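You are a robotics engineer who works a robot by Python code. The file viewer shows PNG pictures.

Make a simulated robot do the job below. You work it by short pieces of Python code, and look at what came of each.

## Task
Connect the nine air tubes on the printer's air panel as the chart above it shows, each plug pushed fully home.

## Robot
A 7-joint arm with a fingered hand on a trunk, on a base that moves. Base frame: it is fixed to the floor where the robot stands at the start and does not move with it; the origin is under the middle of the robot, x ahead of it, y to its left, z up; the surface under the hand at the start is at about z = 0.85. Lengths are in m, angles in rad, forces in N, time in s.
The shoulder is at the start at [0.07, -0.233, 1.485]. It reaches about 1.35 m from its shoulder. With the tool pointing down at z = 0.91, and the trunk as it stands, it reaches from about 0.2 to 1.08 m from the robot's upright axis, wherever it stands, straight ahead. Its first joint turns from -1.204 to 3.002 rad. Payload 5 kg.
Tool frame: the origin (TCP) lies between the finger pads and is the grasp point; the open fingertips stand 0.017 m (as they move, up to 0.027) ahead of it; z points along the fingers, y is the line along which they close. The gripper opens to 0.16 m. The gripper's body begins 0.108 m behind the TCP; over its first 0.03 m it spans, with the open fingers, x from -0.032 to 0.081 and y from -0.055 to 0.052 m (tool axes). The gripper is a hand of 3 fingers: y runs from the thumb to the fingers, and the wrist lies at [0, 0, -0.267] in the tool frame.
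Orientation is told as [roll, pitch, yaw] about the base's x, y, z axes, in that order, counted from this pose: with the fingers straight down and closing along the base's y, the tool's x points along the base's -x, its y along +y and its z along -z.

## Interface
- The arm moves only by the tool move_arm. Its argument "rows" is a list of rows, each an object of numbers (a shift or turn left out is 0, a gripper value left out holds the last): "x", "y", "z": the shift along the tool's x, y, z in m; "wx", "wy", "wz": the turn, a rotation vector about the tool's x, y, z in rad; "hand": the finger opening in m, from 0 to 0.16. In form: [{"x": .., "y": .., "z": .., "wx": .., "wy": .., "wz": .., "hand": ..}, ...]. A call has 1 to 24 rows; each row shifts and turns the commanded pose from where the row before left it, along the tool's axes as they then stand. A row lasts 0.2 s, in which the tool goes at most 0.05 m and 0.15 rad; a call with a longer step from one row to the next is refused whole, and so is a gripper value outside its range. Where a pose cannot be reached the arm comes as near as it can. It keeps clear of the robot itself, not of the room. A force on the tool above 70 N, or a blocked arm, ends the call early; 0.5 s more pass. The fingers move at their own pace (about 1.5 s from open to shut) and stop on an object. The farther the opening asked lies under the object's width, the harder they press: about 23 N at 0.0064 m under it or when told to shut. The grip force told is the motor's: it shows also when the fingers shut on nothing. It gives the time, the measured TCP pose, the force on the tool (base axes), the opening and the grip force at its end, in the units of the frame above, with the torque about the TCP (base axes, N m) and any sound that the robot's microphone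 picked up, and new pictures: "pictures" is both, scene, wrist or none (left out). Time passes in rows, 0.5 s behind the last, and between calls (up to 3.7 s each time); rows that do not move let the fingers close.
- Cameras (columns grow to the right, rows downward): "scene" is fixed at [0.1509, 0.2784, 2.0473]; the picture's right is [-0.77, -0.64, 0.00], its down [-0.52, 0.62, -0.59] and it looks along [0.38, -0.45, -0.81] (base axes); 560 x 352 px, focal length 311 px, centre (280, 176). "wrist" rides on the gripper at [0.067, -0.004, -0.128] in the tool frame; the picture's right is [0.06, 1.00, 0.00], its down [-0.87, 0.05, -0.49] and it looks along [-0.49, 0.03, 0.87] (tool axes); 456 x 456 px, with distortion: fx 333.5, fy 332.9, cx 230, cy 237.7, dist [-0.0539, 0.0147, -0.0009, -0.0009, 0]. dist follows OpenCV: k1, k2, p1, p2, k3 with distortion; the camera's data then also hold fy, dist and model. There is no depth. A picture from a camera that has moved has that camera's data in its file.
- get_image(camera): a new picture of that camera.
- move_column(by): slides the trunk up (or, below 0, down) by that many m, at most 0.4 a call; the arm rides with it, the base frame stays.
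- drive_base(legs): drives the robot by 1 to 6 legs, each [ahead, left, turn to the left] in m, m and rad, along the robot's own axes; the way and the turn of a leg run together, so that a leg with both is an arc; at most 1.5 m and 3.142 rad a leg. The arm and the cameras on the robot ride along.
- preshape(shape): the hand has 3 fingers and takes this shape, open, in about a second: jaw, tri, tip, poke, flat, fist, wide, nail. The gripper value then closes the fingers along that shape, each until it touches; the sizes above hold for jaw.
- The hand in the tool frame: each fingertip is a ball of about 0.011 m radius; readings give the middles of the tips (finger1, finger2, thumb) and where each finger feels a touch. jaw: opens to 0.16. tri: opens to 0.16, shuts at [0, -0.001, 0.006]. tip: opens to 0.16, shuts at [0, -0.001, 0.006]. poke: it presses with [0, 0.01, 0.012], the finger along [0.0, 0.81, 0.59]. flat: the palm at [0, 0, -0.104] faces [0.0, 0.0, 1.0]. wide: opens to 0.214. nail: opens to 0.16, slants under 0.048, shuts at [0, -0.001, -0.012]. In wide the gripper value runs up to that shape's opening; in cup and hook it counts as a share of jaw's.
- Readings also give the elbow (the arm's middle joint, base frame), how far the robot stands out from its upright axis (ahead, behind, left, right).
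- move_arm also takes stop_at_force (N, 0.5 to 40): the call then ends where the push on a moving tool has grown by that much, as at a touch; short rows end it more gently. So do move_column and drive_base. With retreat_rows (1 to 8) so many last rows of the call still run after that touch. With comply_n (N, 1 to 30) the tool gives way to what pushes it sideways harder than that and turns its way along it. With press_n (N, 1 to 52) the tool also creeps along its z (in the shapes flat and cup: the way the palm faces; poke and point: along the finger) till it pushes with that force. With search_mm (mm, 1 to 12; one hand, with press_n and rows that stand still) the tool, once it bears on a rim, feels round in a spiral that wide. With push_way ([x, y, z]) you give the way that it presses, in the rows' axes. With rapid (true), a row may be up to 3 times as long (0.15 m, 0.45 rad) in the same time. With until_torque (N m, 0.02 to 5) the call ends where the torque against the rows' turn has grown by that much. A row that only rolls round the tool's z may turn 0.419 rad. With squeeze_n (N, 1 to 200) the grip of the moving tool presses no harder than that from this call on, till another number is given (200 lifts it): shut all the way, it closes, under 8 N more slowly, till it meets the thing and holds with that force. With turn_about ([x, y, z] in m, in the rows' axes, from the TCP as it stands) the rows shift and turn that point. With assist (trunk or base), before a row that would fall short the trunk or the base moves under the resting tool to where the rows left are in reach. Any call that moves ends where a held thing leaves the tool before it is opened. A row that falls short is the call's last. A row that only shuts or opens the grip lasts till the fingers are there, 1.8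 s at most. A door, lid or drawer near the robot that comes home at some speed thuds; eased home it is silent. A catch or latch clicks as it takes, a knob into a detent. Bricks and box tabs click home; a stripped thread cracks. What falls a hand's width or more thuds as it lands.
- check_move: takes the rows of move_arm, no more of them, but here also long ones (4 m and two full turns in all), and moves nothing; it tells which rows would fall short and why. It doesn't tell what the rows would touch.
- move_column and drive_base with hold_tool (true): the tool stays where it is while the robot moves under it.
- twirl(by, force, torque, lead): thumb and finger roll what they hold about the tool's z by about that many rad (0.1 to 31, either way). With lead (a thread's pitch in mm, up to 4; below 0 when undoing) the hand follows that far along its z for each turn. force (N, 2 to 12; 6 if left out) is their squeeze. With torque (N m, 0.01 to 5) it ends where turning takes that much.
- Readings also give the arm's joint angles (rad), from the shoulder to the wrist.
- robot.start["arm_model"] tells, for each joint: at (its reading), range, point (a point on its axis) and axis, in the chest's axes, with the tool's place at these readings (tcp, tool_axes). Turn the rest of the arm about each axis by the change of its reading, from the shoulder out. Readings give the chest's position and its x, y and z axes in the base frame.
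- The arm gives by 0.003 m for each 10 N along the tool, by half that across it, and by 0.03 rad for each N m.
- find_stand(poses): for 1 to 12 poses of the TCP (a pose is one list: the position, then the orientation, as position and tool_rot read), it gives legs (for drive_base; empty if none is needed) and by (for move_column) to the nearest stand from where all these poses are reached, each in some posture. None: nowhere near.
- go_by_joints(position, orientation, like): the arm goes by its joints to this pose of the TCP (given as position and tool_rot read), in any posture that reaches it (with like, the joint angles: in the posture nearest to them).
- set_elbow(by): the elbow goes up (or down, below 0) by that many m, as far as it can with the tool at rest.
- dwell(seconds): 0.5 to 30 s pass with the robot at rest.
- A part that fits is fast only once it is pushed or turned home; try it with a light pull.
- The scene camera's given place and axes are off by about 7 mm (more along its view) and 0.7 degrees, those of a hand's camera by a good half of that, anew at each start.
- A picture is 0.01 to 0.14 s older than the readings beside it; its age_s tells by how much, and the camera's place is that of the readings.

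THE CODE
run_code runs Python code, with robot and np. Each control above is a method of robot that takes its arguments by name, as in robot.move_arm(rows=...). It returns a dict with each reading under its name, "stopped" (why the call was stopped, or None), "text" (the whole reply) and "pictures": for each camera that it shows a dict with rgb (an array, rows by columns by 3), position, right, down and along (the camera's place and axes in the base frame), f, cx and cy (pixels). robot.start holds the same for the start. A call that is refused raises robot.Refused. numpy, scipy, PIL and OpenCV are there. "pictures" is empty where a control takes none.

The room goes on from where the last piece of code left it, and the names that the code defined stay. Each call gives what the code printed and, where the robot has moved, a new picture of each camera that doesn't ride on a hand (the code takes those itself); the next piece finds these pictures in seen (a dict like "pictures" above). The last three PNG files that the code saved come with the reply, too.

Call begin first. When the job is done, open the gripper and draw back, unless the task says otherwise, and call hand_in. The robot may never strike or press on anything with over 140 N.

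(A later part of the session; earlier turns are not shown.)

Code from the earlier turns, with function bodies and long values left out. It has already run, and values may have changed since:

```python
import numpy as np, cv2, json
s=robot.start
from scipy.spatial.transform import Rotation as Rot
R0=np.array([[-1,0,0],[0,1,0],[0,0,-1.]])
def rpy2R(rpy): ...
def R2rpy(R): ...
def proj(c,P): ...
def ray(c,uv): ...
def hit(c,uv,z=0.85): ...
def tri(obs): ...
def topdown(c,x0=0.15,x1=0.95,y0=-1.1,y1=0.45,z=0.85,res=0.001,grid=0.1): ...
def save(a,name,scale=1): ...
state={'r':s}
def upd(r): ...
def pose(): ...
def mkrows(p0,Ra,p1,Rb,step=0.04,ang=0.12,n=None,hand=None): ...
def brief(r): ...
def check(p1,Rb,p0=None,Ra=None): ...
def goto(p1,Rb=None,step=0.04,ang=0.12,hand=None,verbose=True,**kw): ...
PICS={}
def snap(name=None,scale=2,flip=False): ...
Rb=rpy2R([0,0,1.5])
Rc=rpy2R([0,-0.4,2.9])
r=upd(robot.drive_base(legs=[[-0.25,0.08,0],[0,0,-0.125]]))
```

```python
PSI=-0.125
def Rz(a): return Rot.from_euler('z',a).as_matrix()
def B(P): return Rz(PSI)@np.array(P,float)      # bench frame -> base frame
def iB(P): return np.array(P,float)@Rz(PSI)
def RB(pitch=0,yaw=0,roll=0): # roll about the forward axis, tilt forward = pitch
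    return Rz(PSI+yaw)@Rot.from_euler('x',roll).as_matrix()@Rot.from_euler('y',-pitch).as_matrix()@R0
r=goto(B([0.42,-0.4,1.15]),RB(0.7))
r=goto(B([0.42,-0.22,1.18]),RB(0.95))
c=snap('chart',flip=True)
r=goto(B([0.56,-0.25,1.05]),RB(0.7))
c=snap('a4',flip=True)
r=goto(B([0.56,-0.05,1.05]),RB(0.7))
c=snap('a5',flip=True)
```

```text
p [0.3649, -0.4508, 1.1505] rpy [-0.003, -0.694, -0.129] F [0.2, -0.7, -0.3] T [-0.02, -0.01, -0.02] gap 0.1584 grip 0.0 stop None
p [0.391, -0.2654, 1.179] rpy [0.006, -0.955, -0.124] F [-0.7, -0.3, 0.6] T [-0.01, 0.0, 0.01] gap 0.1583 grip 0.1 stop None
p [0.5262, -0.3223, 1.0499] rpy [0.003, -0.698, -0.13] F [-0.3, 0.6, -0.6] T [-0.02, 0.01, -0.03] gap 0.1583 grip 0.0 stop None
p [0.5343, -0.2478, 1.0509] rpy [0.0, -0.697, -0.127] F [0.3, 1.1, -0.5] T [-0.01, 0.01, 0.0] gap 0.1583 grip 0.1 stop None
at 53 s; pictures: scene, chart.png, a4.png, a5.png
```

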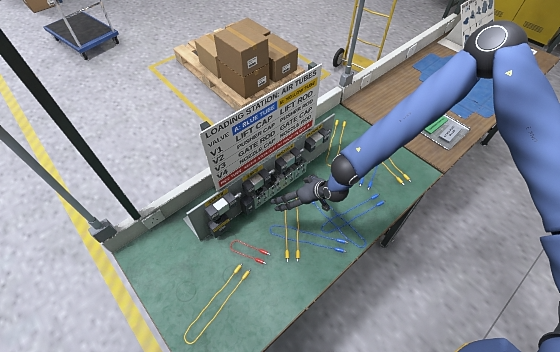

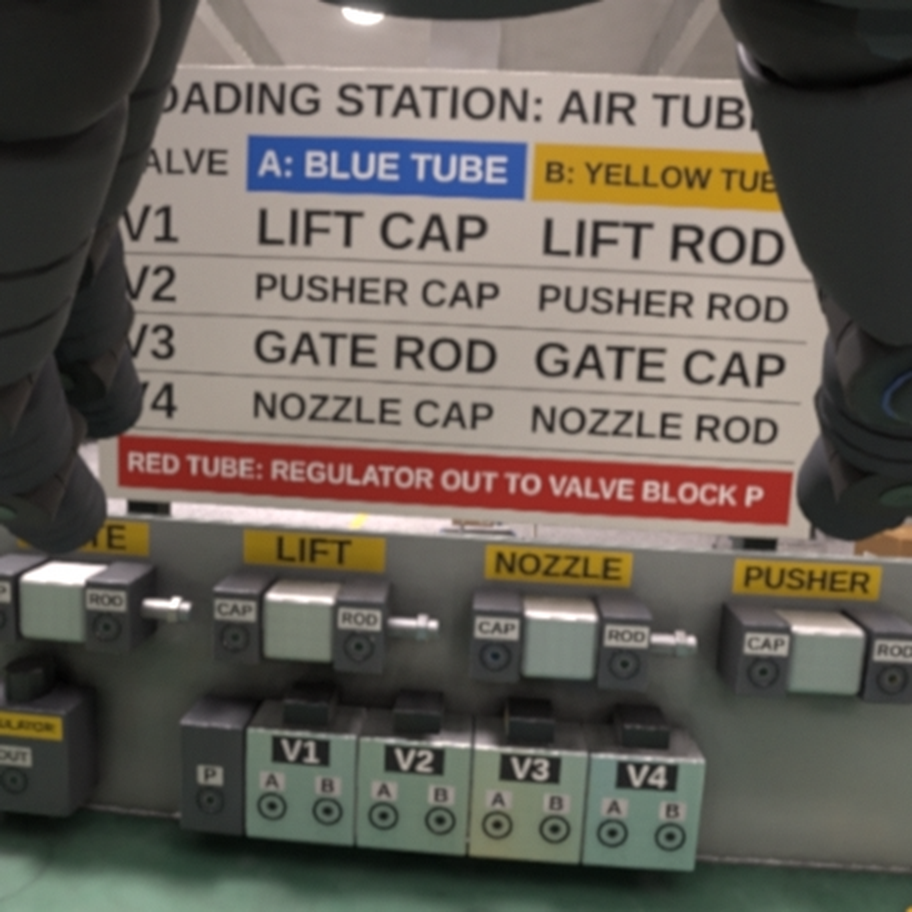

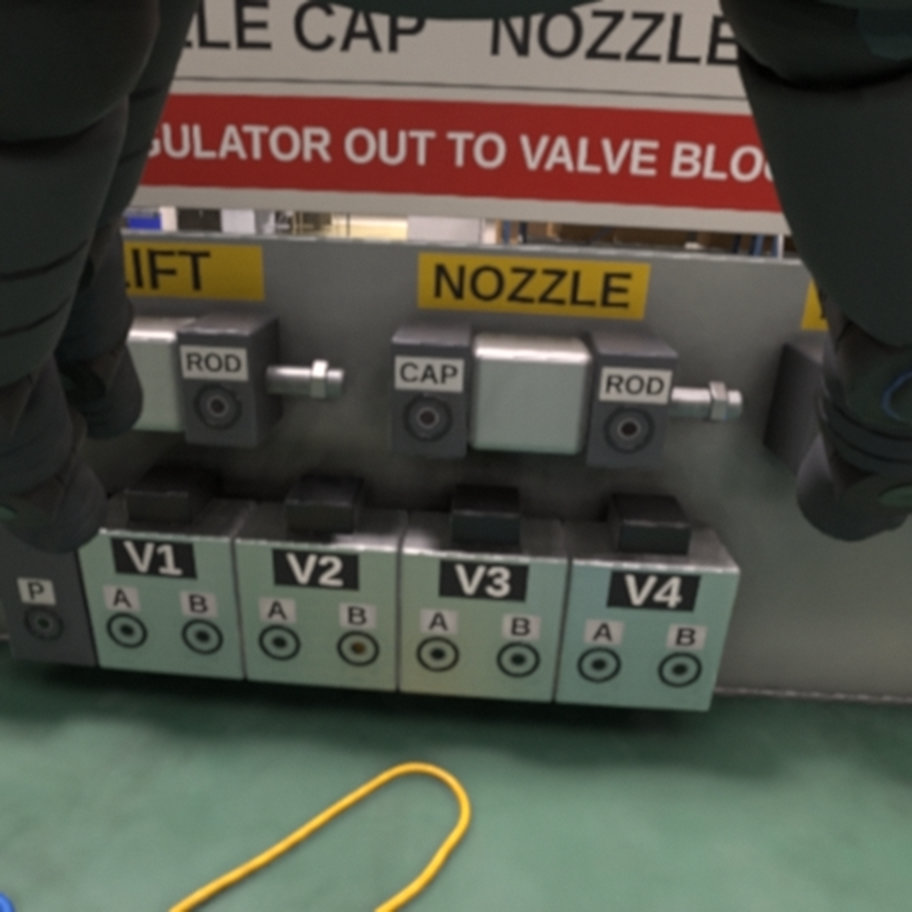

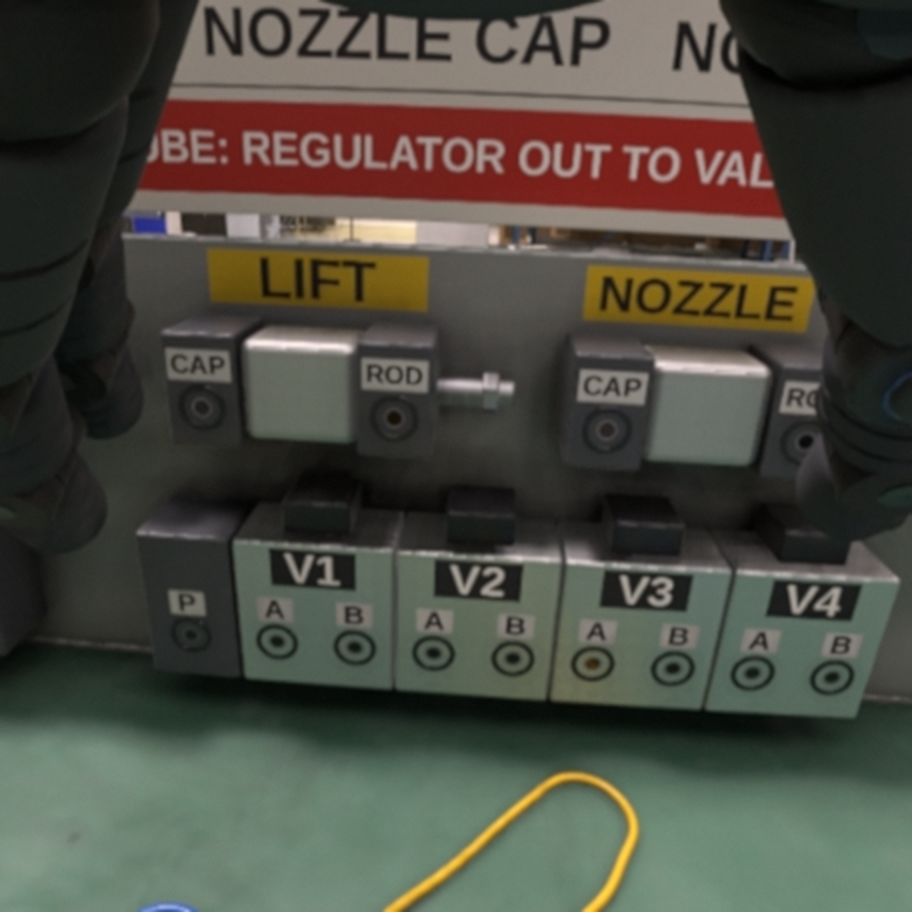

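```python
print(state['r']['text'])
AM=s['arm_model']
def fk(q):
    T=np.eye(4); pts=[]
    for i in range(7):
        a=np.array(AM['axis'][i]); a=a/np.linalg.norm(a); p=np.array(AM['point'][i])
        pts.append((T[:3,:3]@p+T[:3,3],T[:3,:3]@a))
        Ri=Rot.from_rotvec(a*(q[i]-AM['at'][i])).as_matrix()
        Ti=np.eye(4); Ti[:3,:3]=Ri; Ti[:3,3]=p-Ri@p; T=T@Ti
    return T[:3,:3]@np.array(AM['tcp'])+T[:3,3], T[:3,:3]@np.array(AM['tool_axes']).T, pts
r=state['r']
P,Rm,pts=fk(r['joint angles']); C=np.array(r['chest axes']).T
print(C@P+r['chest position'], R2rpy(C@Rm))
P,Rm,pts=fk(np.zeros(7)); print(np.round(P,3)); print(np.round(Rm,2))
for a in pts: print(np.round(a,3).tolist())
```

```text
clock: 52.9
position: [0.5343, -0.2478, 1.0509]
tool_rot: [0.0, -0.697, -0.127]
force: [0.3, 1.1, -0.5]
wrist_torque: [-0.01, 0.01, 0.0]
finger_gap: 0.1583
grip_force: 0.1
shape: jaw
fingertips: [[0.0149, 0.0903, 0.0058], [-0.0156, 0.0905, 0.0076], [0.0004, -0.0923, 0.0035]]
joint angles: [-1.154, 2.566, 0.614, 2.054, -0.579, -0.663, 1.244]
elbow: [0.1968, -0.4998, 1.6521]
out of reach, approached as far as the arm can: row 3 (row 3: joint 1, 2 at its end (1 is at the shoulder); short by 0.029 m and 0.0 rad)
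joints allow a turn about the tool's z of: [1.745, -4.189]
trunk travel left (down, up): [-0.875, 0.065]
robot x, y, heading: [-0.2567, 0.0778, -0.125]
stands out: [0.857, 0.28, 0.28, 0.624]
chest position: [-0.2514, 0.073, 1.4853]
chest axes: [[0.9925, -0.122, -0.0045], [0.1221, 0.9925, 0.004], [0.004, -0.0045, 1.0]]
[ 0.53090549 -0.24057882  1.05686877] [-0.00693595 -0.70002685 -0.12264567]
[ 0.07  -0.232 -1.345]
[[-0.    1.    0.  ]
 [ 1.    0.   -0.01]
 [-0.01  0.   -1.  ]]
[[0.066, -0.135, 0.002], [0.0, -1.0, 0.007]]
[[0.066, -0.223, 0.002], [-1.0, 0.0, -0.003]]
[[0.066, -0.224, -0.166], [0.003, -0.007, -1.0]]
[[0.105, -0.227, -0.559], [0.0, -1.0, 0.007]]
[[0.069, -0.23, -0.984], [-1.0, -0.0, -0.003]]
[[0.069, -0.231, -1.078], [0.0, -1.0, 0.007]]
[[0.069, -0.231, -1.133], [0.003, -0.007, -1.0]]
at 53 s; pictures: none, as the robot has not moved
```

```python
r=goto(B([0.5,-0.3,1.12]),RB(0.5))
r=upd(robot.set_elbow(by=-0.25)); print(r['text'])
r=upd(robot.drive_base(legs=[[0,0.25,0]])); print(r['text'])
```

```text
p [0.4599, -0.3612, 1.1194] rpy [0.003, -0.502, -0.123] F [0.1, -0.7, 0.4] T [0.02, 0.04, 0.0] gap 0.1583 grip 0.0 stop None
clock: 56.5
position: [0.4594, -0.3608, 1.1189]
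tool_rot: [0.004, -0.501, -0.124]
force: [0.4, -0.2, -1.0]
wrist_torque: [-0.04, 0.02, -0.04]
finger_gap: 0.1583
grip_force: 0.1
shape: jaw
fingertips: [[0.0149, 0.0903, 0.0058], [-0.0156, 0.0905, 0.0076], [0.0004, -0.0923, 0.0035]]
joint angles: [-1.147, 2.152, 0.913, 2.117, -0.942, -0.394, 1.012]
elbow: [0.0413, -0.6478, 1.6033]
out of reach, approached as far as the arm can: row 1
trunk travel left (down, up): [-0.875, 0.065]
robot x, y, heading: [-0.2567, 0.0778, -0.125]
stands out: [0.796, 0.28, 0.28, 0.791]
chest position: [-0.2514, 0.0719, 1.4841]
chest axes: [[0.9925, -0.1222, -0.0039], [0.1222, 0.9925, 0.0048], [0.0033, -0.0052, 1.0]]
clock: 58.4
position: [0.4875, -0.123, 1.1183]
tool_rot: [0.007, -0.5, -0.129]
force: [0.1, 0.0, 0.6]
wrist_torque: [0.04, -0.02, 0.01]
finger_gap: 0.1583
grip_force: 0.0
shape: jaw
fingertips: [[0.0149, 0.0903, 0.0058], [-0.0156, 0.0905, 0.0076], [0.0004, -0.0923, 0.0035]]
joint angles: [-1.147, 2.147, 0.911, 2.115, -0.939, -0.393, 1.007]
elbow: [0.066, -0.4063, 1.6011]
trunk travel left (down, up): [-0.874, 0.066]
robot x, y, heading: [-0.2295, 0.3229, -0.126]
stands out: [0.796, 0.28, 0.28, 0.796]
chest position: [-0.2222, 0.3125, 1.4839]
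chest axes: [[0.9922, -0.1243, -0.0038], [0.1243, 0.9922, 0.0069], [0.0029, -0.0073, 1.0]]
at 58 s; pictures: scene
```

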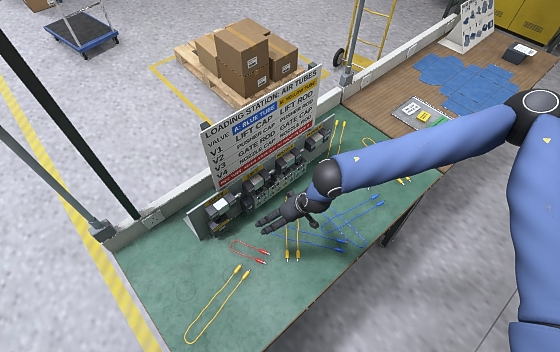

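```python
from scipy.optimize import least_squares
LIM=np.array(AM['range'])
AX=np.array([np.array(a)/np.linalg.norm(a) for a in AM['axis']]); PT=np.array(AM['point']); AT=np.array(AM['at'])
def rod(a,t):
    K=np.array([[0,-a[2],a[1]],[a[2],0,-a[0]],[-a[1],a[0],0]]); return np.eye(3)+np.sin(t)*K+(1-np.cos(t))*K@K
def fkJ(q):
    R=np.eye(3);t=np.zeros(3);ps=[];as_=[]
    for i in range(7):
        ps.append(R@PT[i]+t); as_.append(R@AX[i]); Ri=rod(AX[i],q[i]-AT[i]); t=t+R@(PT[i]-Ri@PT[i]); R=R@Ri
    P=R@np.array(AM['tcp'])+t; Rm=R@np.array(AM['tool_axes']).T
    ps=np.array(ps);as_=np.array(as_)
    J=np.vstack([np.cross(as_,P-ps).T,as_.T])
    return P,Rm,J,ps
def ik(P,Rm,q0,it=150):
    q=np.array(q0,float); mid=LIM.mean(1); half=(LIM[:,1]-LIM[:,0])/2
    for k in range(it):
        p,R,J,ps=fkJ(q)
        e=np.r_[P-p,Rot.from_matrix(Rm@R.T).as_rotvec()]
        Ji=J.T@np.linalg.inv(J@J.T+1e-4*np.eye(6))
        m=np.minimum(q-LIM[:,0],LIM[:,1]-q); g=-np.sign(q-mid)*np.exp(-np.clip(m,0,9)/0.25); g/= (np.linalg.norm(g)+1e-9)
        dq=Ji@e+(np.eye(7)-Ji@J)@g*(0.1 if k<it-20 else 0)
        dq*=min(1,0.3/np.abs(dq).max()); q=np.clip(q+dq,LIM[:,0],LIM[:,1])
    m=np.minimum(q-LIM[:,0],LIM[:,1]-q)
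    return q,np.linalg.norm(e),m.min(),ps[3]
Rc=lambda pitch=0,yaw=0,roll=0: Rz(-PSI)@RB(pitch,yaw,roll)
for dz in [-0.6,-0.4]:
  for x in [0.55,0.75,0.9]:
    for y in [0.1,-0.25,-0.6]:
        out=[]
        for q0 in [[0.5,0.8,-0.5,1.4,0,-1,0],[-0.3,1.9,0,1.7,-1,0,0.2]]:
            q,e,m,el=ik(np.array([x,y,dz]),Rc(0.15),q0,80); out.append('%s e%.3f m%.2f'%(np.round(q,1),e,m))
        print(dz,x,y,*out)
```

```text
-0.6 0.55 0.1 [ 0.1 -0.  -0.6  2.  -0.1 -2.  -0.8] e0.000 m0.05 [-1.2  2.6  0.9  2.2 -1.  -0.4  2. ] e0.703 m0.00
-0.6 0.55 -0.25 [ 1.4  0.9 -2.   2.2 -1.1 -0.5  1.2] e0.000 m0.34 [-1.2  2.6  0.4  2.2 -0.5 -0.4  1.3] e0.163 m0.00
-0.6 0.55 -0.6 [ 0.5  1.4 -1.   1.9 -1.  -0.3  0.3] e0.000 m0.42 [-1.   2.   0.1  1.9 -0.5 -0.1  0.6] e0.000 m0.16
-0.6 0.75 0.1 [ 0.3 -0.1 -0.4  1.6 -0.2 -1.9 -1. ] e0.000 m0.15 [-1.2  2.6  0.9  1.8 -0.8 -0.2  1.6] e0.665 m0.00
-0.6 0.75 -0.25 [ 0.3 -0.1  0.2  1.8 -0.4 -1.9 -1.4] e0.000 m0.11 [-1.2  2.6  0.5  1.8 -0.5 -0.1  1.2] e0.224 m0.00
-0.6 0.75 -0.6 [ 1.1  1.1 -1.5  1.5 -1.1 -0.2  0.3] e0.000 m0.37 [-1.2  2.4  0.1  1.6 -0.3  0.2  0.8] e0.067 m0.00
-0.6 0.9 0.1 [ 0.6 -0.2 -0.3  1.2 -0.5 -1.7 -0.8] e0.000 m0.19 [-1.2  2.6  0.9  1.6 -0.8 -0.   1.5] e0.731 m0.00
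-0.6 0.9 -0.25 [ 0.5 -0.   0.2  1.4 -0.5 -1.8 -1.2] e0.000 m0.23 [-1.2  2.6  0.6  1.5 -0.6  0.1  1.1] e0.360 m0.00
-0.6 0.9 -0.6 [ 1.1  0.8 -1.1  1.  -1.3 -0.3 -0. ] e0.000 m0.20 [-1.2  2.6  0.1  1.2 -0.2  0.4  1. ] e0.256 m0.00
-0.4 0.55 0.1 [ 0.3 -0.1 -0.7  2.2  0.  -2.  -0.9] e0.416 m0.00 [-1.2  2.6  1.2  2.3 -1.2 -0.1  2. ] e0.488 m0.00
-0.4 0.55 -0.25 [ 0.2 -0.1  0.2  2.4 -0.2 -2.  -1.6] e0.484 m0.00 [-1.   2.4  0.6  2.4 -0.9 -0.2  1.4] e0.000 m0.12
-0.4 0.55 -0.6 [ 0.5  1.5 -0.6  2.1 -1.4 -0.1  0.5] e0.000 m0.09 [-0.3  2.  -0.1  2.1 -0.9  0.   0.6] e0.000 m0.42
-0.4 0.75 0.1 [ 0.5 -0.2 -0.5  1.8  0.1 -2.  -1.1] e0.199 m0.00 [-1.2  2.6  1.1  1.9 -1.1 -0.   1.6] e0.477 m0.00
-0.4 0.75 -0.25 [ 0.4  0.   0.   2.  -0.  -2.  -1.6] e0.270 m0.00 [-1.1  2.5  0.7  1.9 -0.8  0.1  1.2] e0.000 m0.04
-0.4 0.75 -0.6 [ 1.7  1.2 -1.8  1.6 -1.3 -0.   0.4] e0.000 m0.19 [-0.9  2.2  0.3  1.7 -0.7  0.2  0.7] e0.000 m0.29
-0.4 0.9 0.1 [ 0.7 -0.2 -0.3  1.4 -0.1 -2.  -1.1] e0.009 m0.00 [-1.2  2.6  1.1  1.6 -1.   0.1  1.4] e0.565 m0.00
-0.4 0.9 -0.25 [ 0.6 -0.   0.1  1.6 -0.1 -2.  -1.5] e0.086 m0.00 [-1.2  2.6  0.8  1.5 -0.9  0.2  1. ] e0.094 m0.00
-0.4 0.9 -0.6 [ 1.7  0.9 -1.9  1.2 -1.2  0.1  0.3] e0.000 m0.25 [-1.1  2.4  0.4  1.3 -0.7  0.5  0.7] e0.000 m0.06
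at 58 s; pictures: none, as the robot has not moved
```

```python
def chest():
    r=state['r']; return np.array(r['chest position']),np.array(r['chest axes']).T
def ikw(P,R,q0=None):
    cp,C=chest()
    if q0 is None: q0=state['r']['joint angles']
    q,e,m,el=ik(C.T@(np.array(P)-cp),C.T@R,q0); return q,e,m,C@el+cp
r=goto(B([0.38,-0.25,1.15]),RB(0.5))
r=upd(robot.move_column(by=0.05)); print(brief(r))
P=B([0.38,-0.25,1.15])
q,e,m,el=ikw(P,RB(0.7),[1.0,1.1,-1.5,1.6,-1.1,-0.2,0.3]); print(q,e,m,el)
r=upd(robot.go_by_joints(position=P.tolist(),orientation=R2rpy(RB(0.7)).tolist(),like=q.tolist())); print(r['text'])
```

```text
p [0.344, -0.2912, 1.1515] rpy [0.003, -0.503, -0.124] F [0.2, 0.0, -0.3] T [0.02, 0.02, 0.04] gap 0.1583 grip 0.1 stop None
p [0.3456, -0.2928, 1.1992] rpy [0.003, -0.501, -0.128] F [0.0, -0.9, 0.5] T [0.0, 0.01, 0.0] gap 0.1583 grip 0.0 stop None
[ 0.91037283  1.62543014 -1.21446035  2.23022687 -0.65516781 -0.49315607
  0.37219608] 4.821993879396479e-16 0.283043128681403 [-0.24561128 -0.47613927  1.54263006]
clock: 71.1
position: [0.3465, -0.2959, 1.1494]
tool_rot: [0.0, -0.695, -0.126]
force: [1.1, 0.1, 0.1]
wrist_torque: [0.02, 0.0, -0.03]
finger_gap: 0.1583
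grip_force: 0.1
shape: jaw
fingertips: [[0.0149, 0.0903, 0.0058], [-0.0156, 0.0905, 0.0076], [0.0004, -0.0923, 0.0035]]
joint angles: [0.661, 1.634, -0.93, 2.257, -0.702, -0.496, 0.422]
elbow: [-0.2431, -0.4752, 1.5401]
trunk travel left (down, up): [-0.924, 0.016]
robot x, y, heading: [-0.2296, 0.3224, -0.128]
stands out: [0.678, 0.28, 0.28, 0.891]
chest position: [-0.2253, 0.314, 1.5222]
chest axes: [[0.9922, -0.1245, -0.002], [0.1245, 0.9922, 0.0061], [0.0013, -0.0063, 1.0]]
at 71 s; pictures: scene
```

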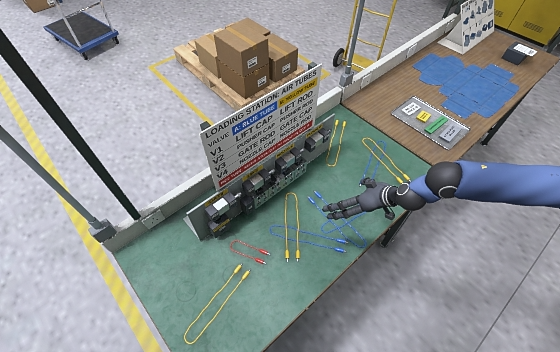

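```python
def F2(U,V,sc=2): return np.array([455.5-(U+0.5)/sc,455.5-(V+0.5)/sc])
obs={'V1A':[('chart',272,805),('a4',126,630),('a5',277,641)],
'V2A':[('chart',383,815),('a4',279,642),('a5',433,652)],
'V3A':[('chart',497,824),('a4',437,654),('a5',592,663),('a2',122,606)],
'V4B':[('chart',669,836),('a4',679,669),('a5',831,677),('a2',343,625),('a1',146,613)],
'P':[('chart',209,800),('a4',43,623),('a5',190,635)],
'LR':[('chart',358,646),('a4',216,406),('a5',394,417)],
'NC':[('chart',493,656),('a4',426,417),('a5',606,429)],
'NR':[('chart',623,663),('a4',628,428),('a2',248,391)],
'PC':[('chart',761,672),('a1',219,394),('a2',451,402)],
'PR':[('chart',892,677),('a1',408,404),('a2',646,414)]}
for k,o in obs.items():
    P,res=tri([(PICS[n],F2(U,V)) for n,U,V in o]); print(k,np.round(iB(P),4),np.array(res).tolist())
r=goto(B([0.56,-0.05,1.05]),RB(0.7)); c=snap('a6',flip=True)
r=goto(B([0.56,0.08,1.05]),RB(0.7)); c=snap('a7',flip=True)
print(state['r']['joint angles'])
```

```text
V1A [ 0.6872 -0.0963  0.898 ] [[-0.6, 0.3], [-0.1, 0.1], [0.9, -0.4]]
V2A [ 0.687  -0.1718  0.8976] [[-0.7, 0.4], [0.1, 0.1], [0.8, -0.7]]
V3A [ 0.6858 -0.2476  0.8974] [[-0.5, 0.0], [0.3, -0.1], [0.5, -1.0], [-0.2, 0.9]]
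V4B [ 0.6852 -0.3612  0.8968] [[-0.9, 0.0], [0.6, -0.3], [0.5, -1.1], [-0.3, 0.7], [0.1, 0.5]]
P [ 0.6904 -0.0515  0.8955] [[-0.6, 0.4], [-0.3, -0.2], [1.1, -0.2]]
LR [ 0.6845 -0.1524  1.0163] [[-0.8, 0.3], [0.4, 0.1], [0.9, -0.6]]
NC [ 0.6824 -0.2389  1.0167] [[-1.0, 0.5], [1.2, -0.1], [0.4, -0.7]]
NR [ 0.6854 -0.3209  1.0149] [[-0.6, -0.0], [1.0, -0.8], [-0.0, 0.6]]
PC [ 0.6871 -0.4086  1.0135] [[-0.2, 0.4], [-0.3, 0.0], [0.6, -0.7]]
PR [ 0.686  -0.4918  1.0142] [[-0.2, -0.1], [-0.2, 0.1], [0.4, -0.1]]
p [0.5486, -0.1166, 1.0529] rpy [-0.003, -0.7, -0.124] F [0.4, 0.1, 0.1] T [0.04, 0.0, 0.04] gap 0.1583 grip 0.1 stop None
p [0.5659, 0.0105, 1.0485] rpy [-0.002, -0.702, -0.124] F [0.2, 0.0, 0.6] T [0.0, 0.01, 0.01] gap 0.1583 grip 0.0 stop None
[0.836, 0.78, -1.011, 1.967, -1.161, -1.021, 0.649]
at 75 s; pictures: scene, a6.png, a7.png
```

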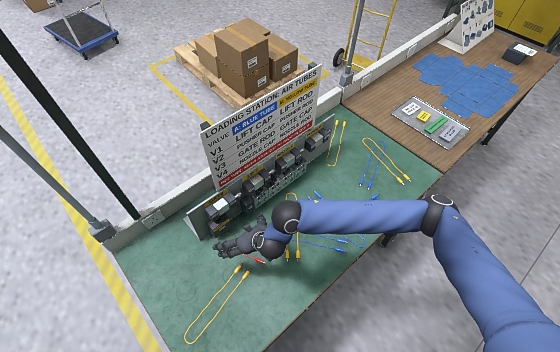

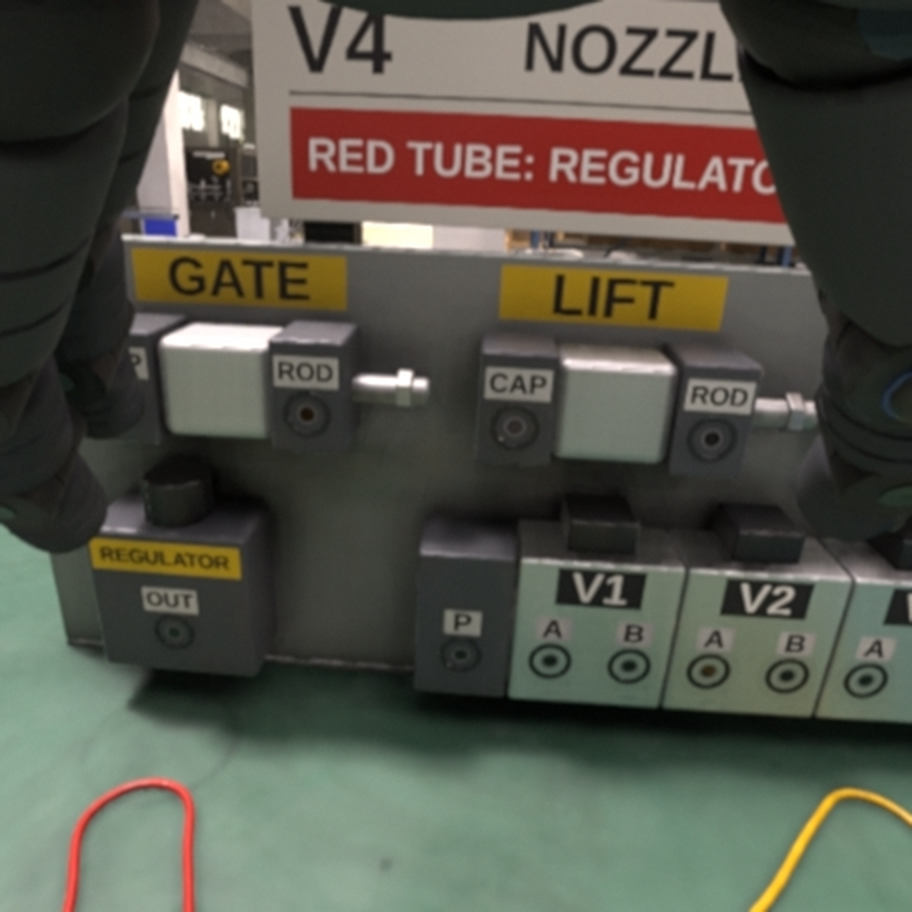

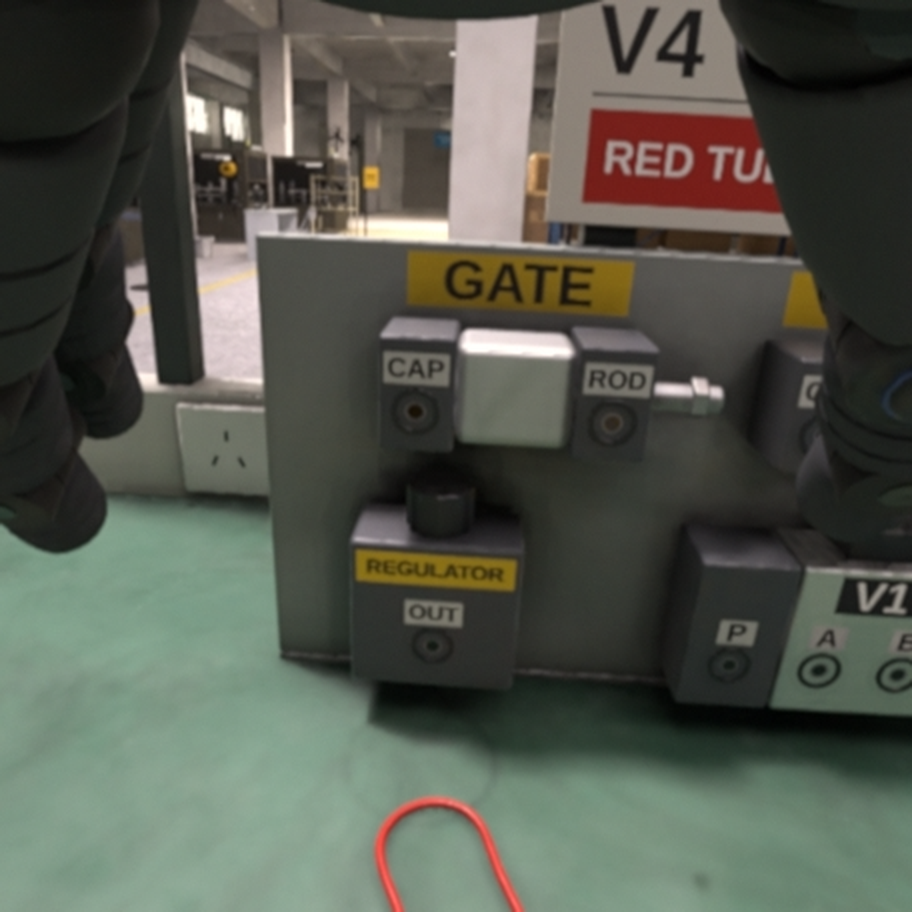

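```python
CAL=[PICS[k] for k in ['a1','a2','a4','a5','a6','a7','chart']]
def Rt(a): return Rot.from_euler('z',a).as_matrix()
views=[([0.61,0.08,0.98],RB(0.45)),([0.61,0.05,1.06],RB(0.45)),([0.61,-0.08,1.06],RB(0.35)),([0.61,-0.10,0.96],RB(0.25)),
([0.56,-0.10,0.98],RB(0.5,-0.5)),([0.56,-0.2,1.02],RB(0.7)@Rt(0.8)),([0.56,-0.2,1.02],RB(0.7)@Rt(-0.8)),([0.56,-0.28,0.98],RB(0.5,0.5)),
([0.61,-0.22,0.96],RB(0.25)),([0.61,-0.33,0.96],RB(0.3)),([0.61,-0.28,1.07],RB(0.35)),([0.61,-0.45,1.07],RB(0.35)),([0.55,-0.42,1.06],RB(0.7,0.3)),([0.5,-0.25,1.06],RB(0.6,0,0.0))]
ims=[]
for P,R in views:
    r=goto(B(P),R,verbose=False)
    print(np.round(iB(r['position'])-P,3),r['joint angles'],r['stopped'],[k for k in r if 'reach' in k])
    if r['stopped']: break
    robot.dwell(seconds=0.5); upd(robot.dwell(seconds=0.5))
    c=snap(); CAL.append(c); ims.append(c['rgb'][::-1,::-1])
def mosaic(ims,n=4):
    ims=list(ims)
    while len(ims)%n: ims.append(np.zeros_like(ims[0]))
    return np.vstack([np.hstack(ims[i:i+n]) for i in range(0,len(ims),n)])
save(mosaic(ims),'cal.png',0.8)
```

```text
[ 0.001 -0.003 -0.001] [0.897, 0.661, -1.009, 1.656, -1.297, -0.822, 0.613] None []
[0.002 0.001 0.001] [1.197, 0.761, -1.3, 1.738, -1.304, -0.616, 0.808] None []
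[-0.001  0.001  0.002] [1.203, 0.897, -1.271, 1.656, -1.307, -0.457, 0.632] None []
[ 0.001 -0.001 -0.001] [1.127, 0.848, -1.314, 1.48, -1.229, -0.415, 0.501] None []
[-0.001 -0.001 -0.002] [1.068, 0.897, -1.323, 1.754, -1.283, -0.81, 1.19] None []
[ 0.    -0.     0.001] [0.878, 1.215, -1.194, 1.854, -0.653, -0.593, 1.047] None []
[0.001 0.001 0.001] [1.016, 1.23, -1.382, 1.859, -0.59, -0.571, -0.529] None []
[-0.001  0.001 -0.002] [1.037, 1.215, -1.34, 1.538, -0.801, -0.047, -0.281] None []
[ 0.002 -0.001  0.001] [1.131, 0.953, -1.321, 1.384, -1.164, -0.316, 0.323] None []
[ 0.003 -0.001 -0.   ] [1.122, 1.042, -1.332, 1.293, -1.056, -0.227, 0.14] None []
[-0.002 -0.001  0.001] [1.215, 1.091, -1.285, 1.503, -1.189, -0.291, 0.311] None []
[ 0.    -0.001 -0.002] [1.237, 1.147, -1.299, 1.216, -1.138, -0.133, 0.003] None []
[0.    0.    0.001] [0.988, 1.405, -1.276, 1.536, -0.604, 0.059, -0.202] None []
[-0.003 -0.    -0.002] [0.974, 1.349, -1.255, 1.936, -0.784, -0.489, 0.332] None []
at 110 s; pictures: scene, cal.png
```

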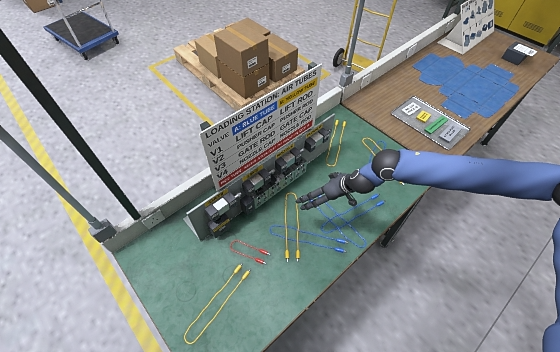

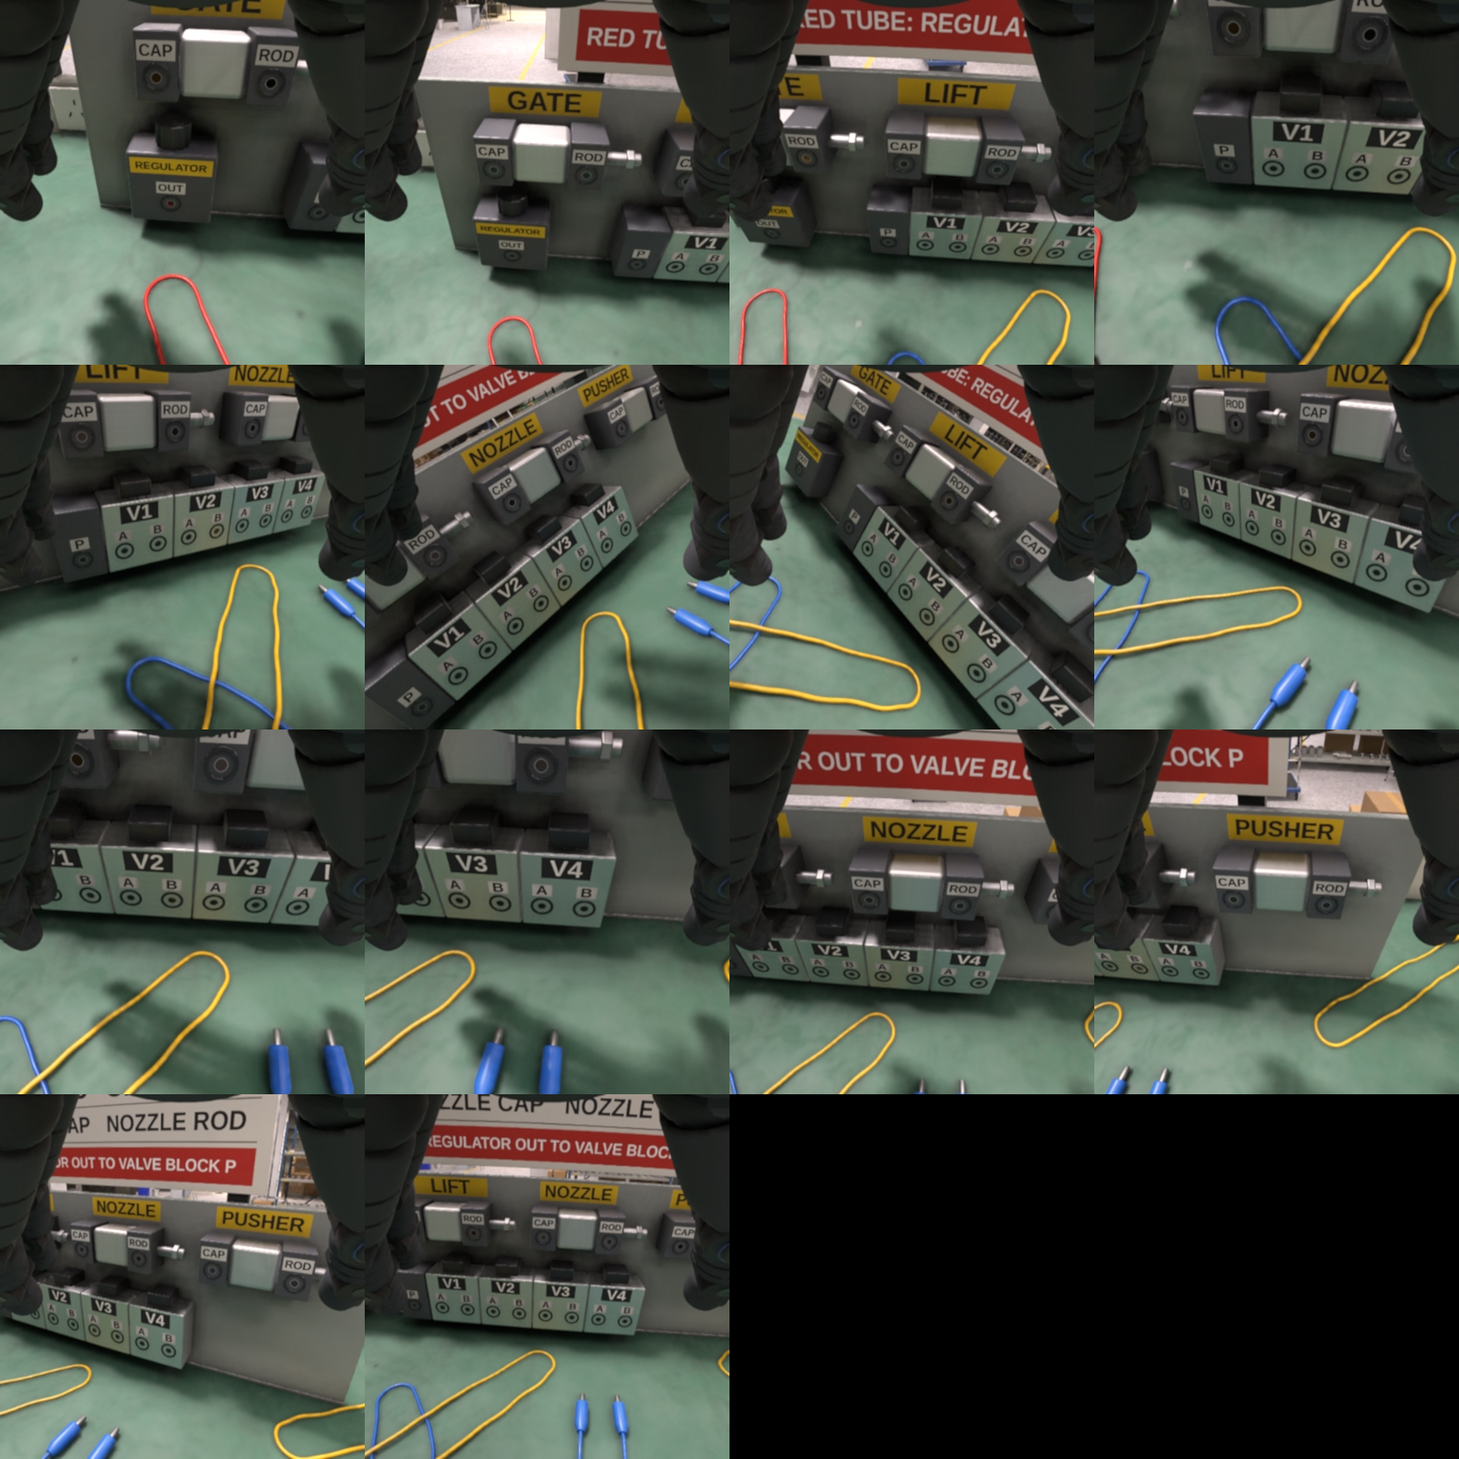

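```python
PORT={'OUT':[0.686,0.095,0.897],'P':[0.686,-0.050,0.897],'GC':[0.686,0.101,1.016],'GR':[0.686,0.018,1.016],'LC':[0.686,-0.069,1.016],'LR':[0.686,-0.152,1.016],'NC':[0.686,-0.239,1.016],'NR':[0.686,-0.322,1.016],'PC':[0.686,-0.409,1.015],'PR':[0.686,-0.492,1.015]}
for i in range(8): PORT['V%d%s'%(i//2+1,'AB'[i%2])]=[0.686,-0.096-0.038*i,0.897]
PORT={k:np.array(v) for k,v in PORT.items()}
def patch(c,P,half=0.02,res=0.00025):
    g=np.arange(-half,half+res/2,res); Zg,Yg=np.meshgrid(-g,-g,indexing='ij')
    Q=np.stack([np.zeros(Yg.size),Yg.ravel(),Zg.ravel()],1)+P
    uv=proj(c,Q@Rz(PSI).T).reshape(Yg.shape+(2,)).astype(np.float32)
    return cv2.remap(c['rgb'],uv[...,0],uv[...,1],cv2.INTER_CUBIC)
rows_=[]
for k in ['OUT','P','V1B','V3A','GR','NC']:
    ps=[]
    for c in CAL:
        uv=proj(c,B(PORT[k]))[0]
        if 75<uv[0]<390 and 15<uv[1]<430: ps.append(patch(c,PORT[k]))
    ps=ps[-9:]
    while len(ps)<9: ps.append(np.zeros_like(ps[0]))
    rows_.append(np.hstack(ps))
save(np.vstack(rows_),'patches.png')
for c in CAL[-6:]:
    p,R=c['pose']; print(np.round(R.T@(c['position']-p),4),np.round(R.T@c['along'],4),np.round(R.T@c['right'],4))
```

```text
[ 0.0662 -0.0042 -0.1257] [-0.4924  0.0314  0.8698] [6.430e-02 9.979e-01 5.000e-04]
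[ 0.0675 -0.0042 -0.1269] [-0.4905  0.0281  0.871 ] [0.0601 0.9983 0.0017]
[ 0.0669 -0.0034 -0.1279] [-0.4913  0.0288  0.8705] [0.061  0.9981 0.0015]
[ 0.0674 -0.002  -0.1268] [-0.4902  0.0309  0.8711] [ 0.0615  0.9982 -0.001 ]
[ 0.0669 -0.0033 -0.1268] [-0.4905  0.0294  0.8709] [6.050e-02 9.981e-01 4.000e-04]
[ 0.0669 -0.0036 -0.1292] [-0.4908  0.0297  0.8708] [0.0637 0.998  0.0019]
at 110 s; pictures: patches.png
```

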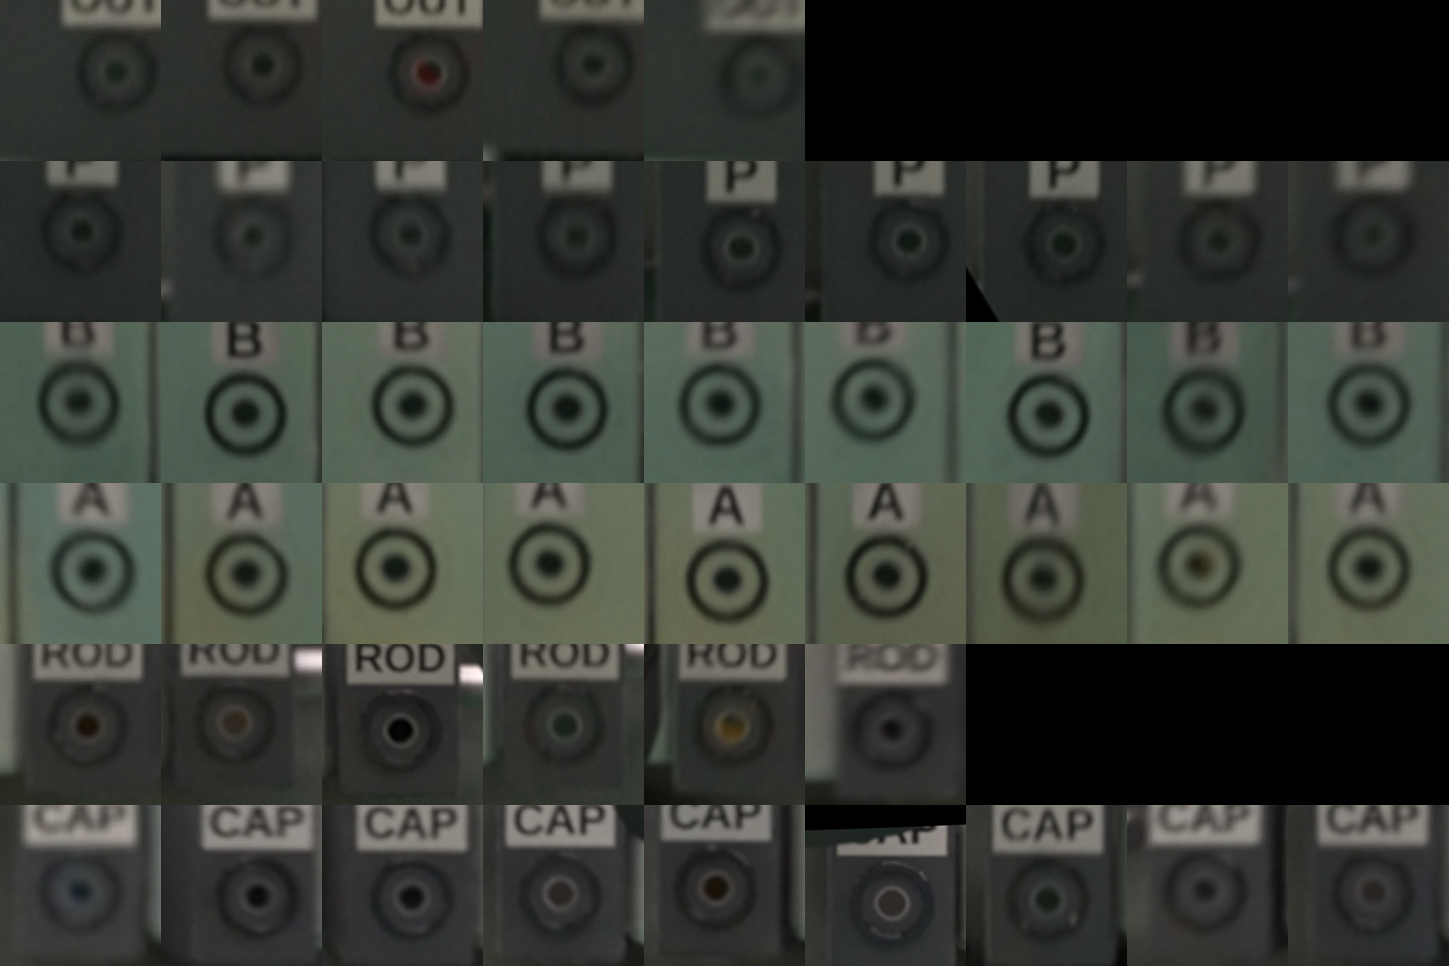

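```python
for i in range(3):
    r=upd(robot.dwell(seconds=0.5)); c=snap(); c2=snap(); print(r['position'],r['tool_rot'],c['position'],c['along'],c2['position'])
for i in range(4):
    r=upd(robot.move_arm(rows=[{'x':0.0}],pictures='wrist')); c=r['pictures']['wrist']; p,R=pose(); print(r['position'],r['tool_rot'],c['position'],c['along'],np.round(R.T@(c['position']-p),4),np.round(R.T@c['along'],4),r['joint angles'])
```

```text
[0.4639, -0.3115, 1.0574] [-0.009, -0.604, -0.116] [ 0.3362 -0.2991  1.126 ] [ 0.8943 -0.0822 -0.44  ] [ 0.3362 -0.2991  1.126 ]
[0.4639, -0.3115, 1.0574] [-0.009, -0.603, -0.115] [ 0.3362 -0.2991  1.126 ] [ 0.8943 -0.0822 -0.44  ] [ 0.3362 -0.2991  1.126 ]
[0.4639, -0.3115, 1.0574] [-0.008, -0.603, -0.115] [ 0.3362 -0.2991  1.126 ] [ 0.8943 -0.0822 -0.44  ] [ 0.3362 -0.2991  1.126 ]
[0.4639, -0.3115, 1.0574] [-0.008, -0.603, -0.115] [ 0.3362 -0.2991  1.126 ] [ 0.8943 -0.0822 -0.44  ] [ 0.0668 -0.0034 -0.1292] [-0.49    0.0279  0.8714] [0.976, 1.347, -1.253, 1.932, -0.787, -0.485, 0.332]
[0.4639, -0.3115, 1.0574] [-0.008, -0.603, -0.115] [ 0.3362 -0.2991  1.126 ] [ 0.8943 -0.0822 -0.44  ] [ 0.0668 -0.0034 -0.1292] [-0.49    0.0279  0.8714] [0.976, 1.347, -1.253, 1.932, -0.787, -0.485, 0.332]
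[0.4639, -0.3115, 1.0574] [-0.008, -0.603, -0.115] [ 0.3362 -0.2991  1.126 ] [ 0.8943 -0.0822 -0.44  ] [ 0.0668 -0.0034 -0.1292] [-0.49    0.0279  0.8714] [0.976, 1.347, -1.253, 1.932, -0.787, -0.485, 0.332]
[0.4639, -0.3115, 1.0574] [-0.008, -0.603, -0.115] [ 0.3362 -0.2991  1.126 ] [ 0.8943 -0.0822 -0.44  ] [ 0.0668 -0.0034 -0.1292] [-0.49    0.0279  0.8714] [0.976, 1.347, -1.253, 1.932, -0.787, -0.485, 0.332]
at 112 s; pictures: scene
```

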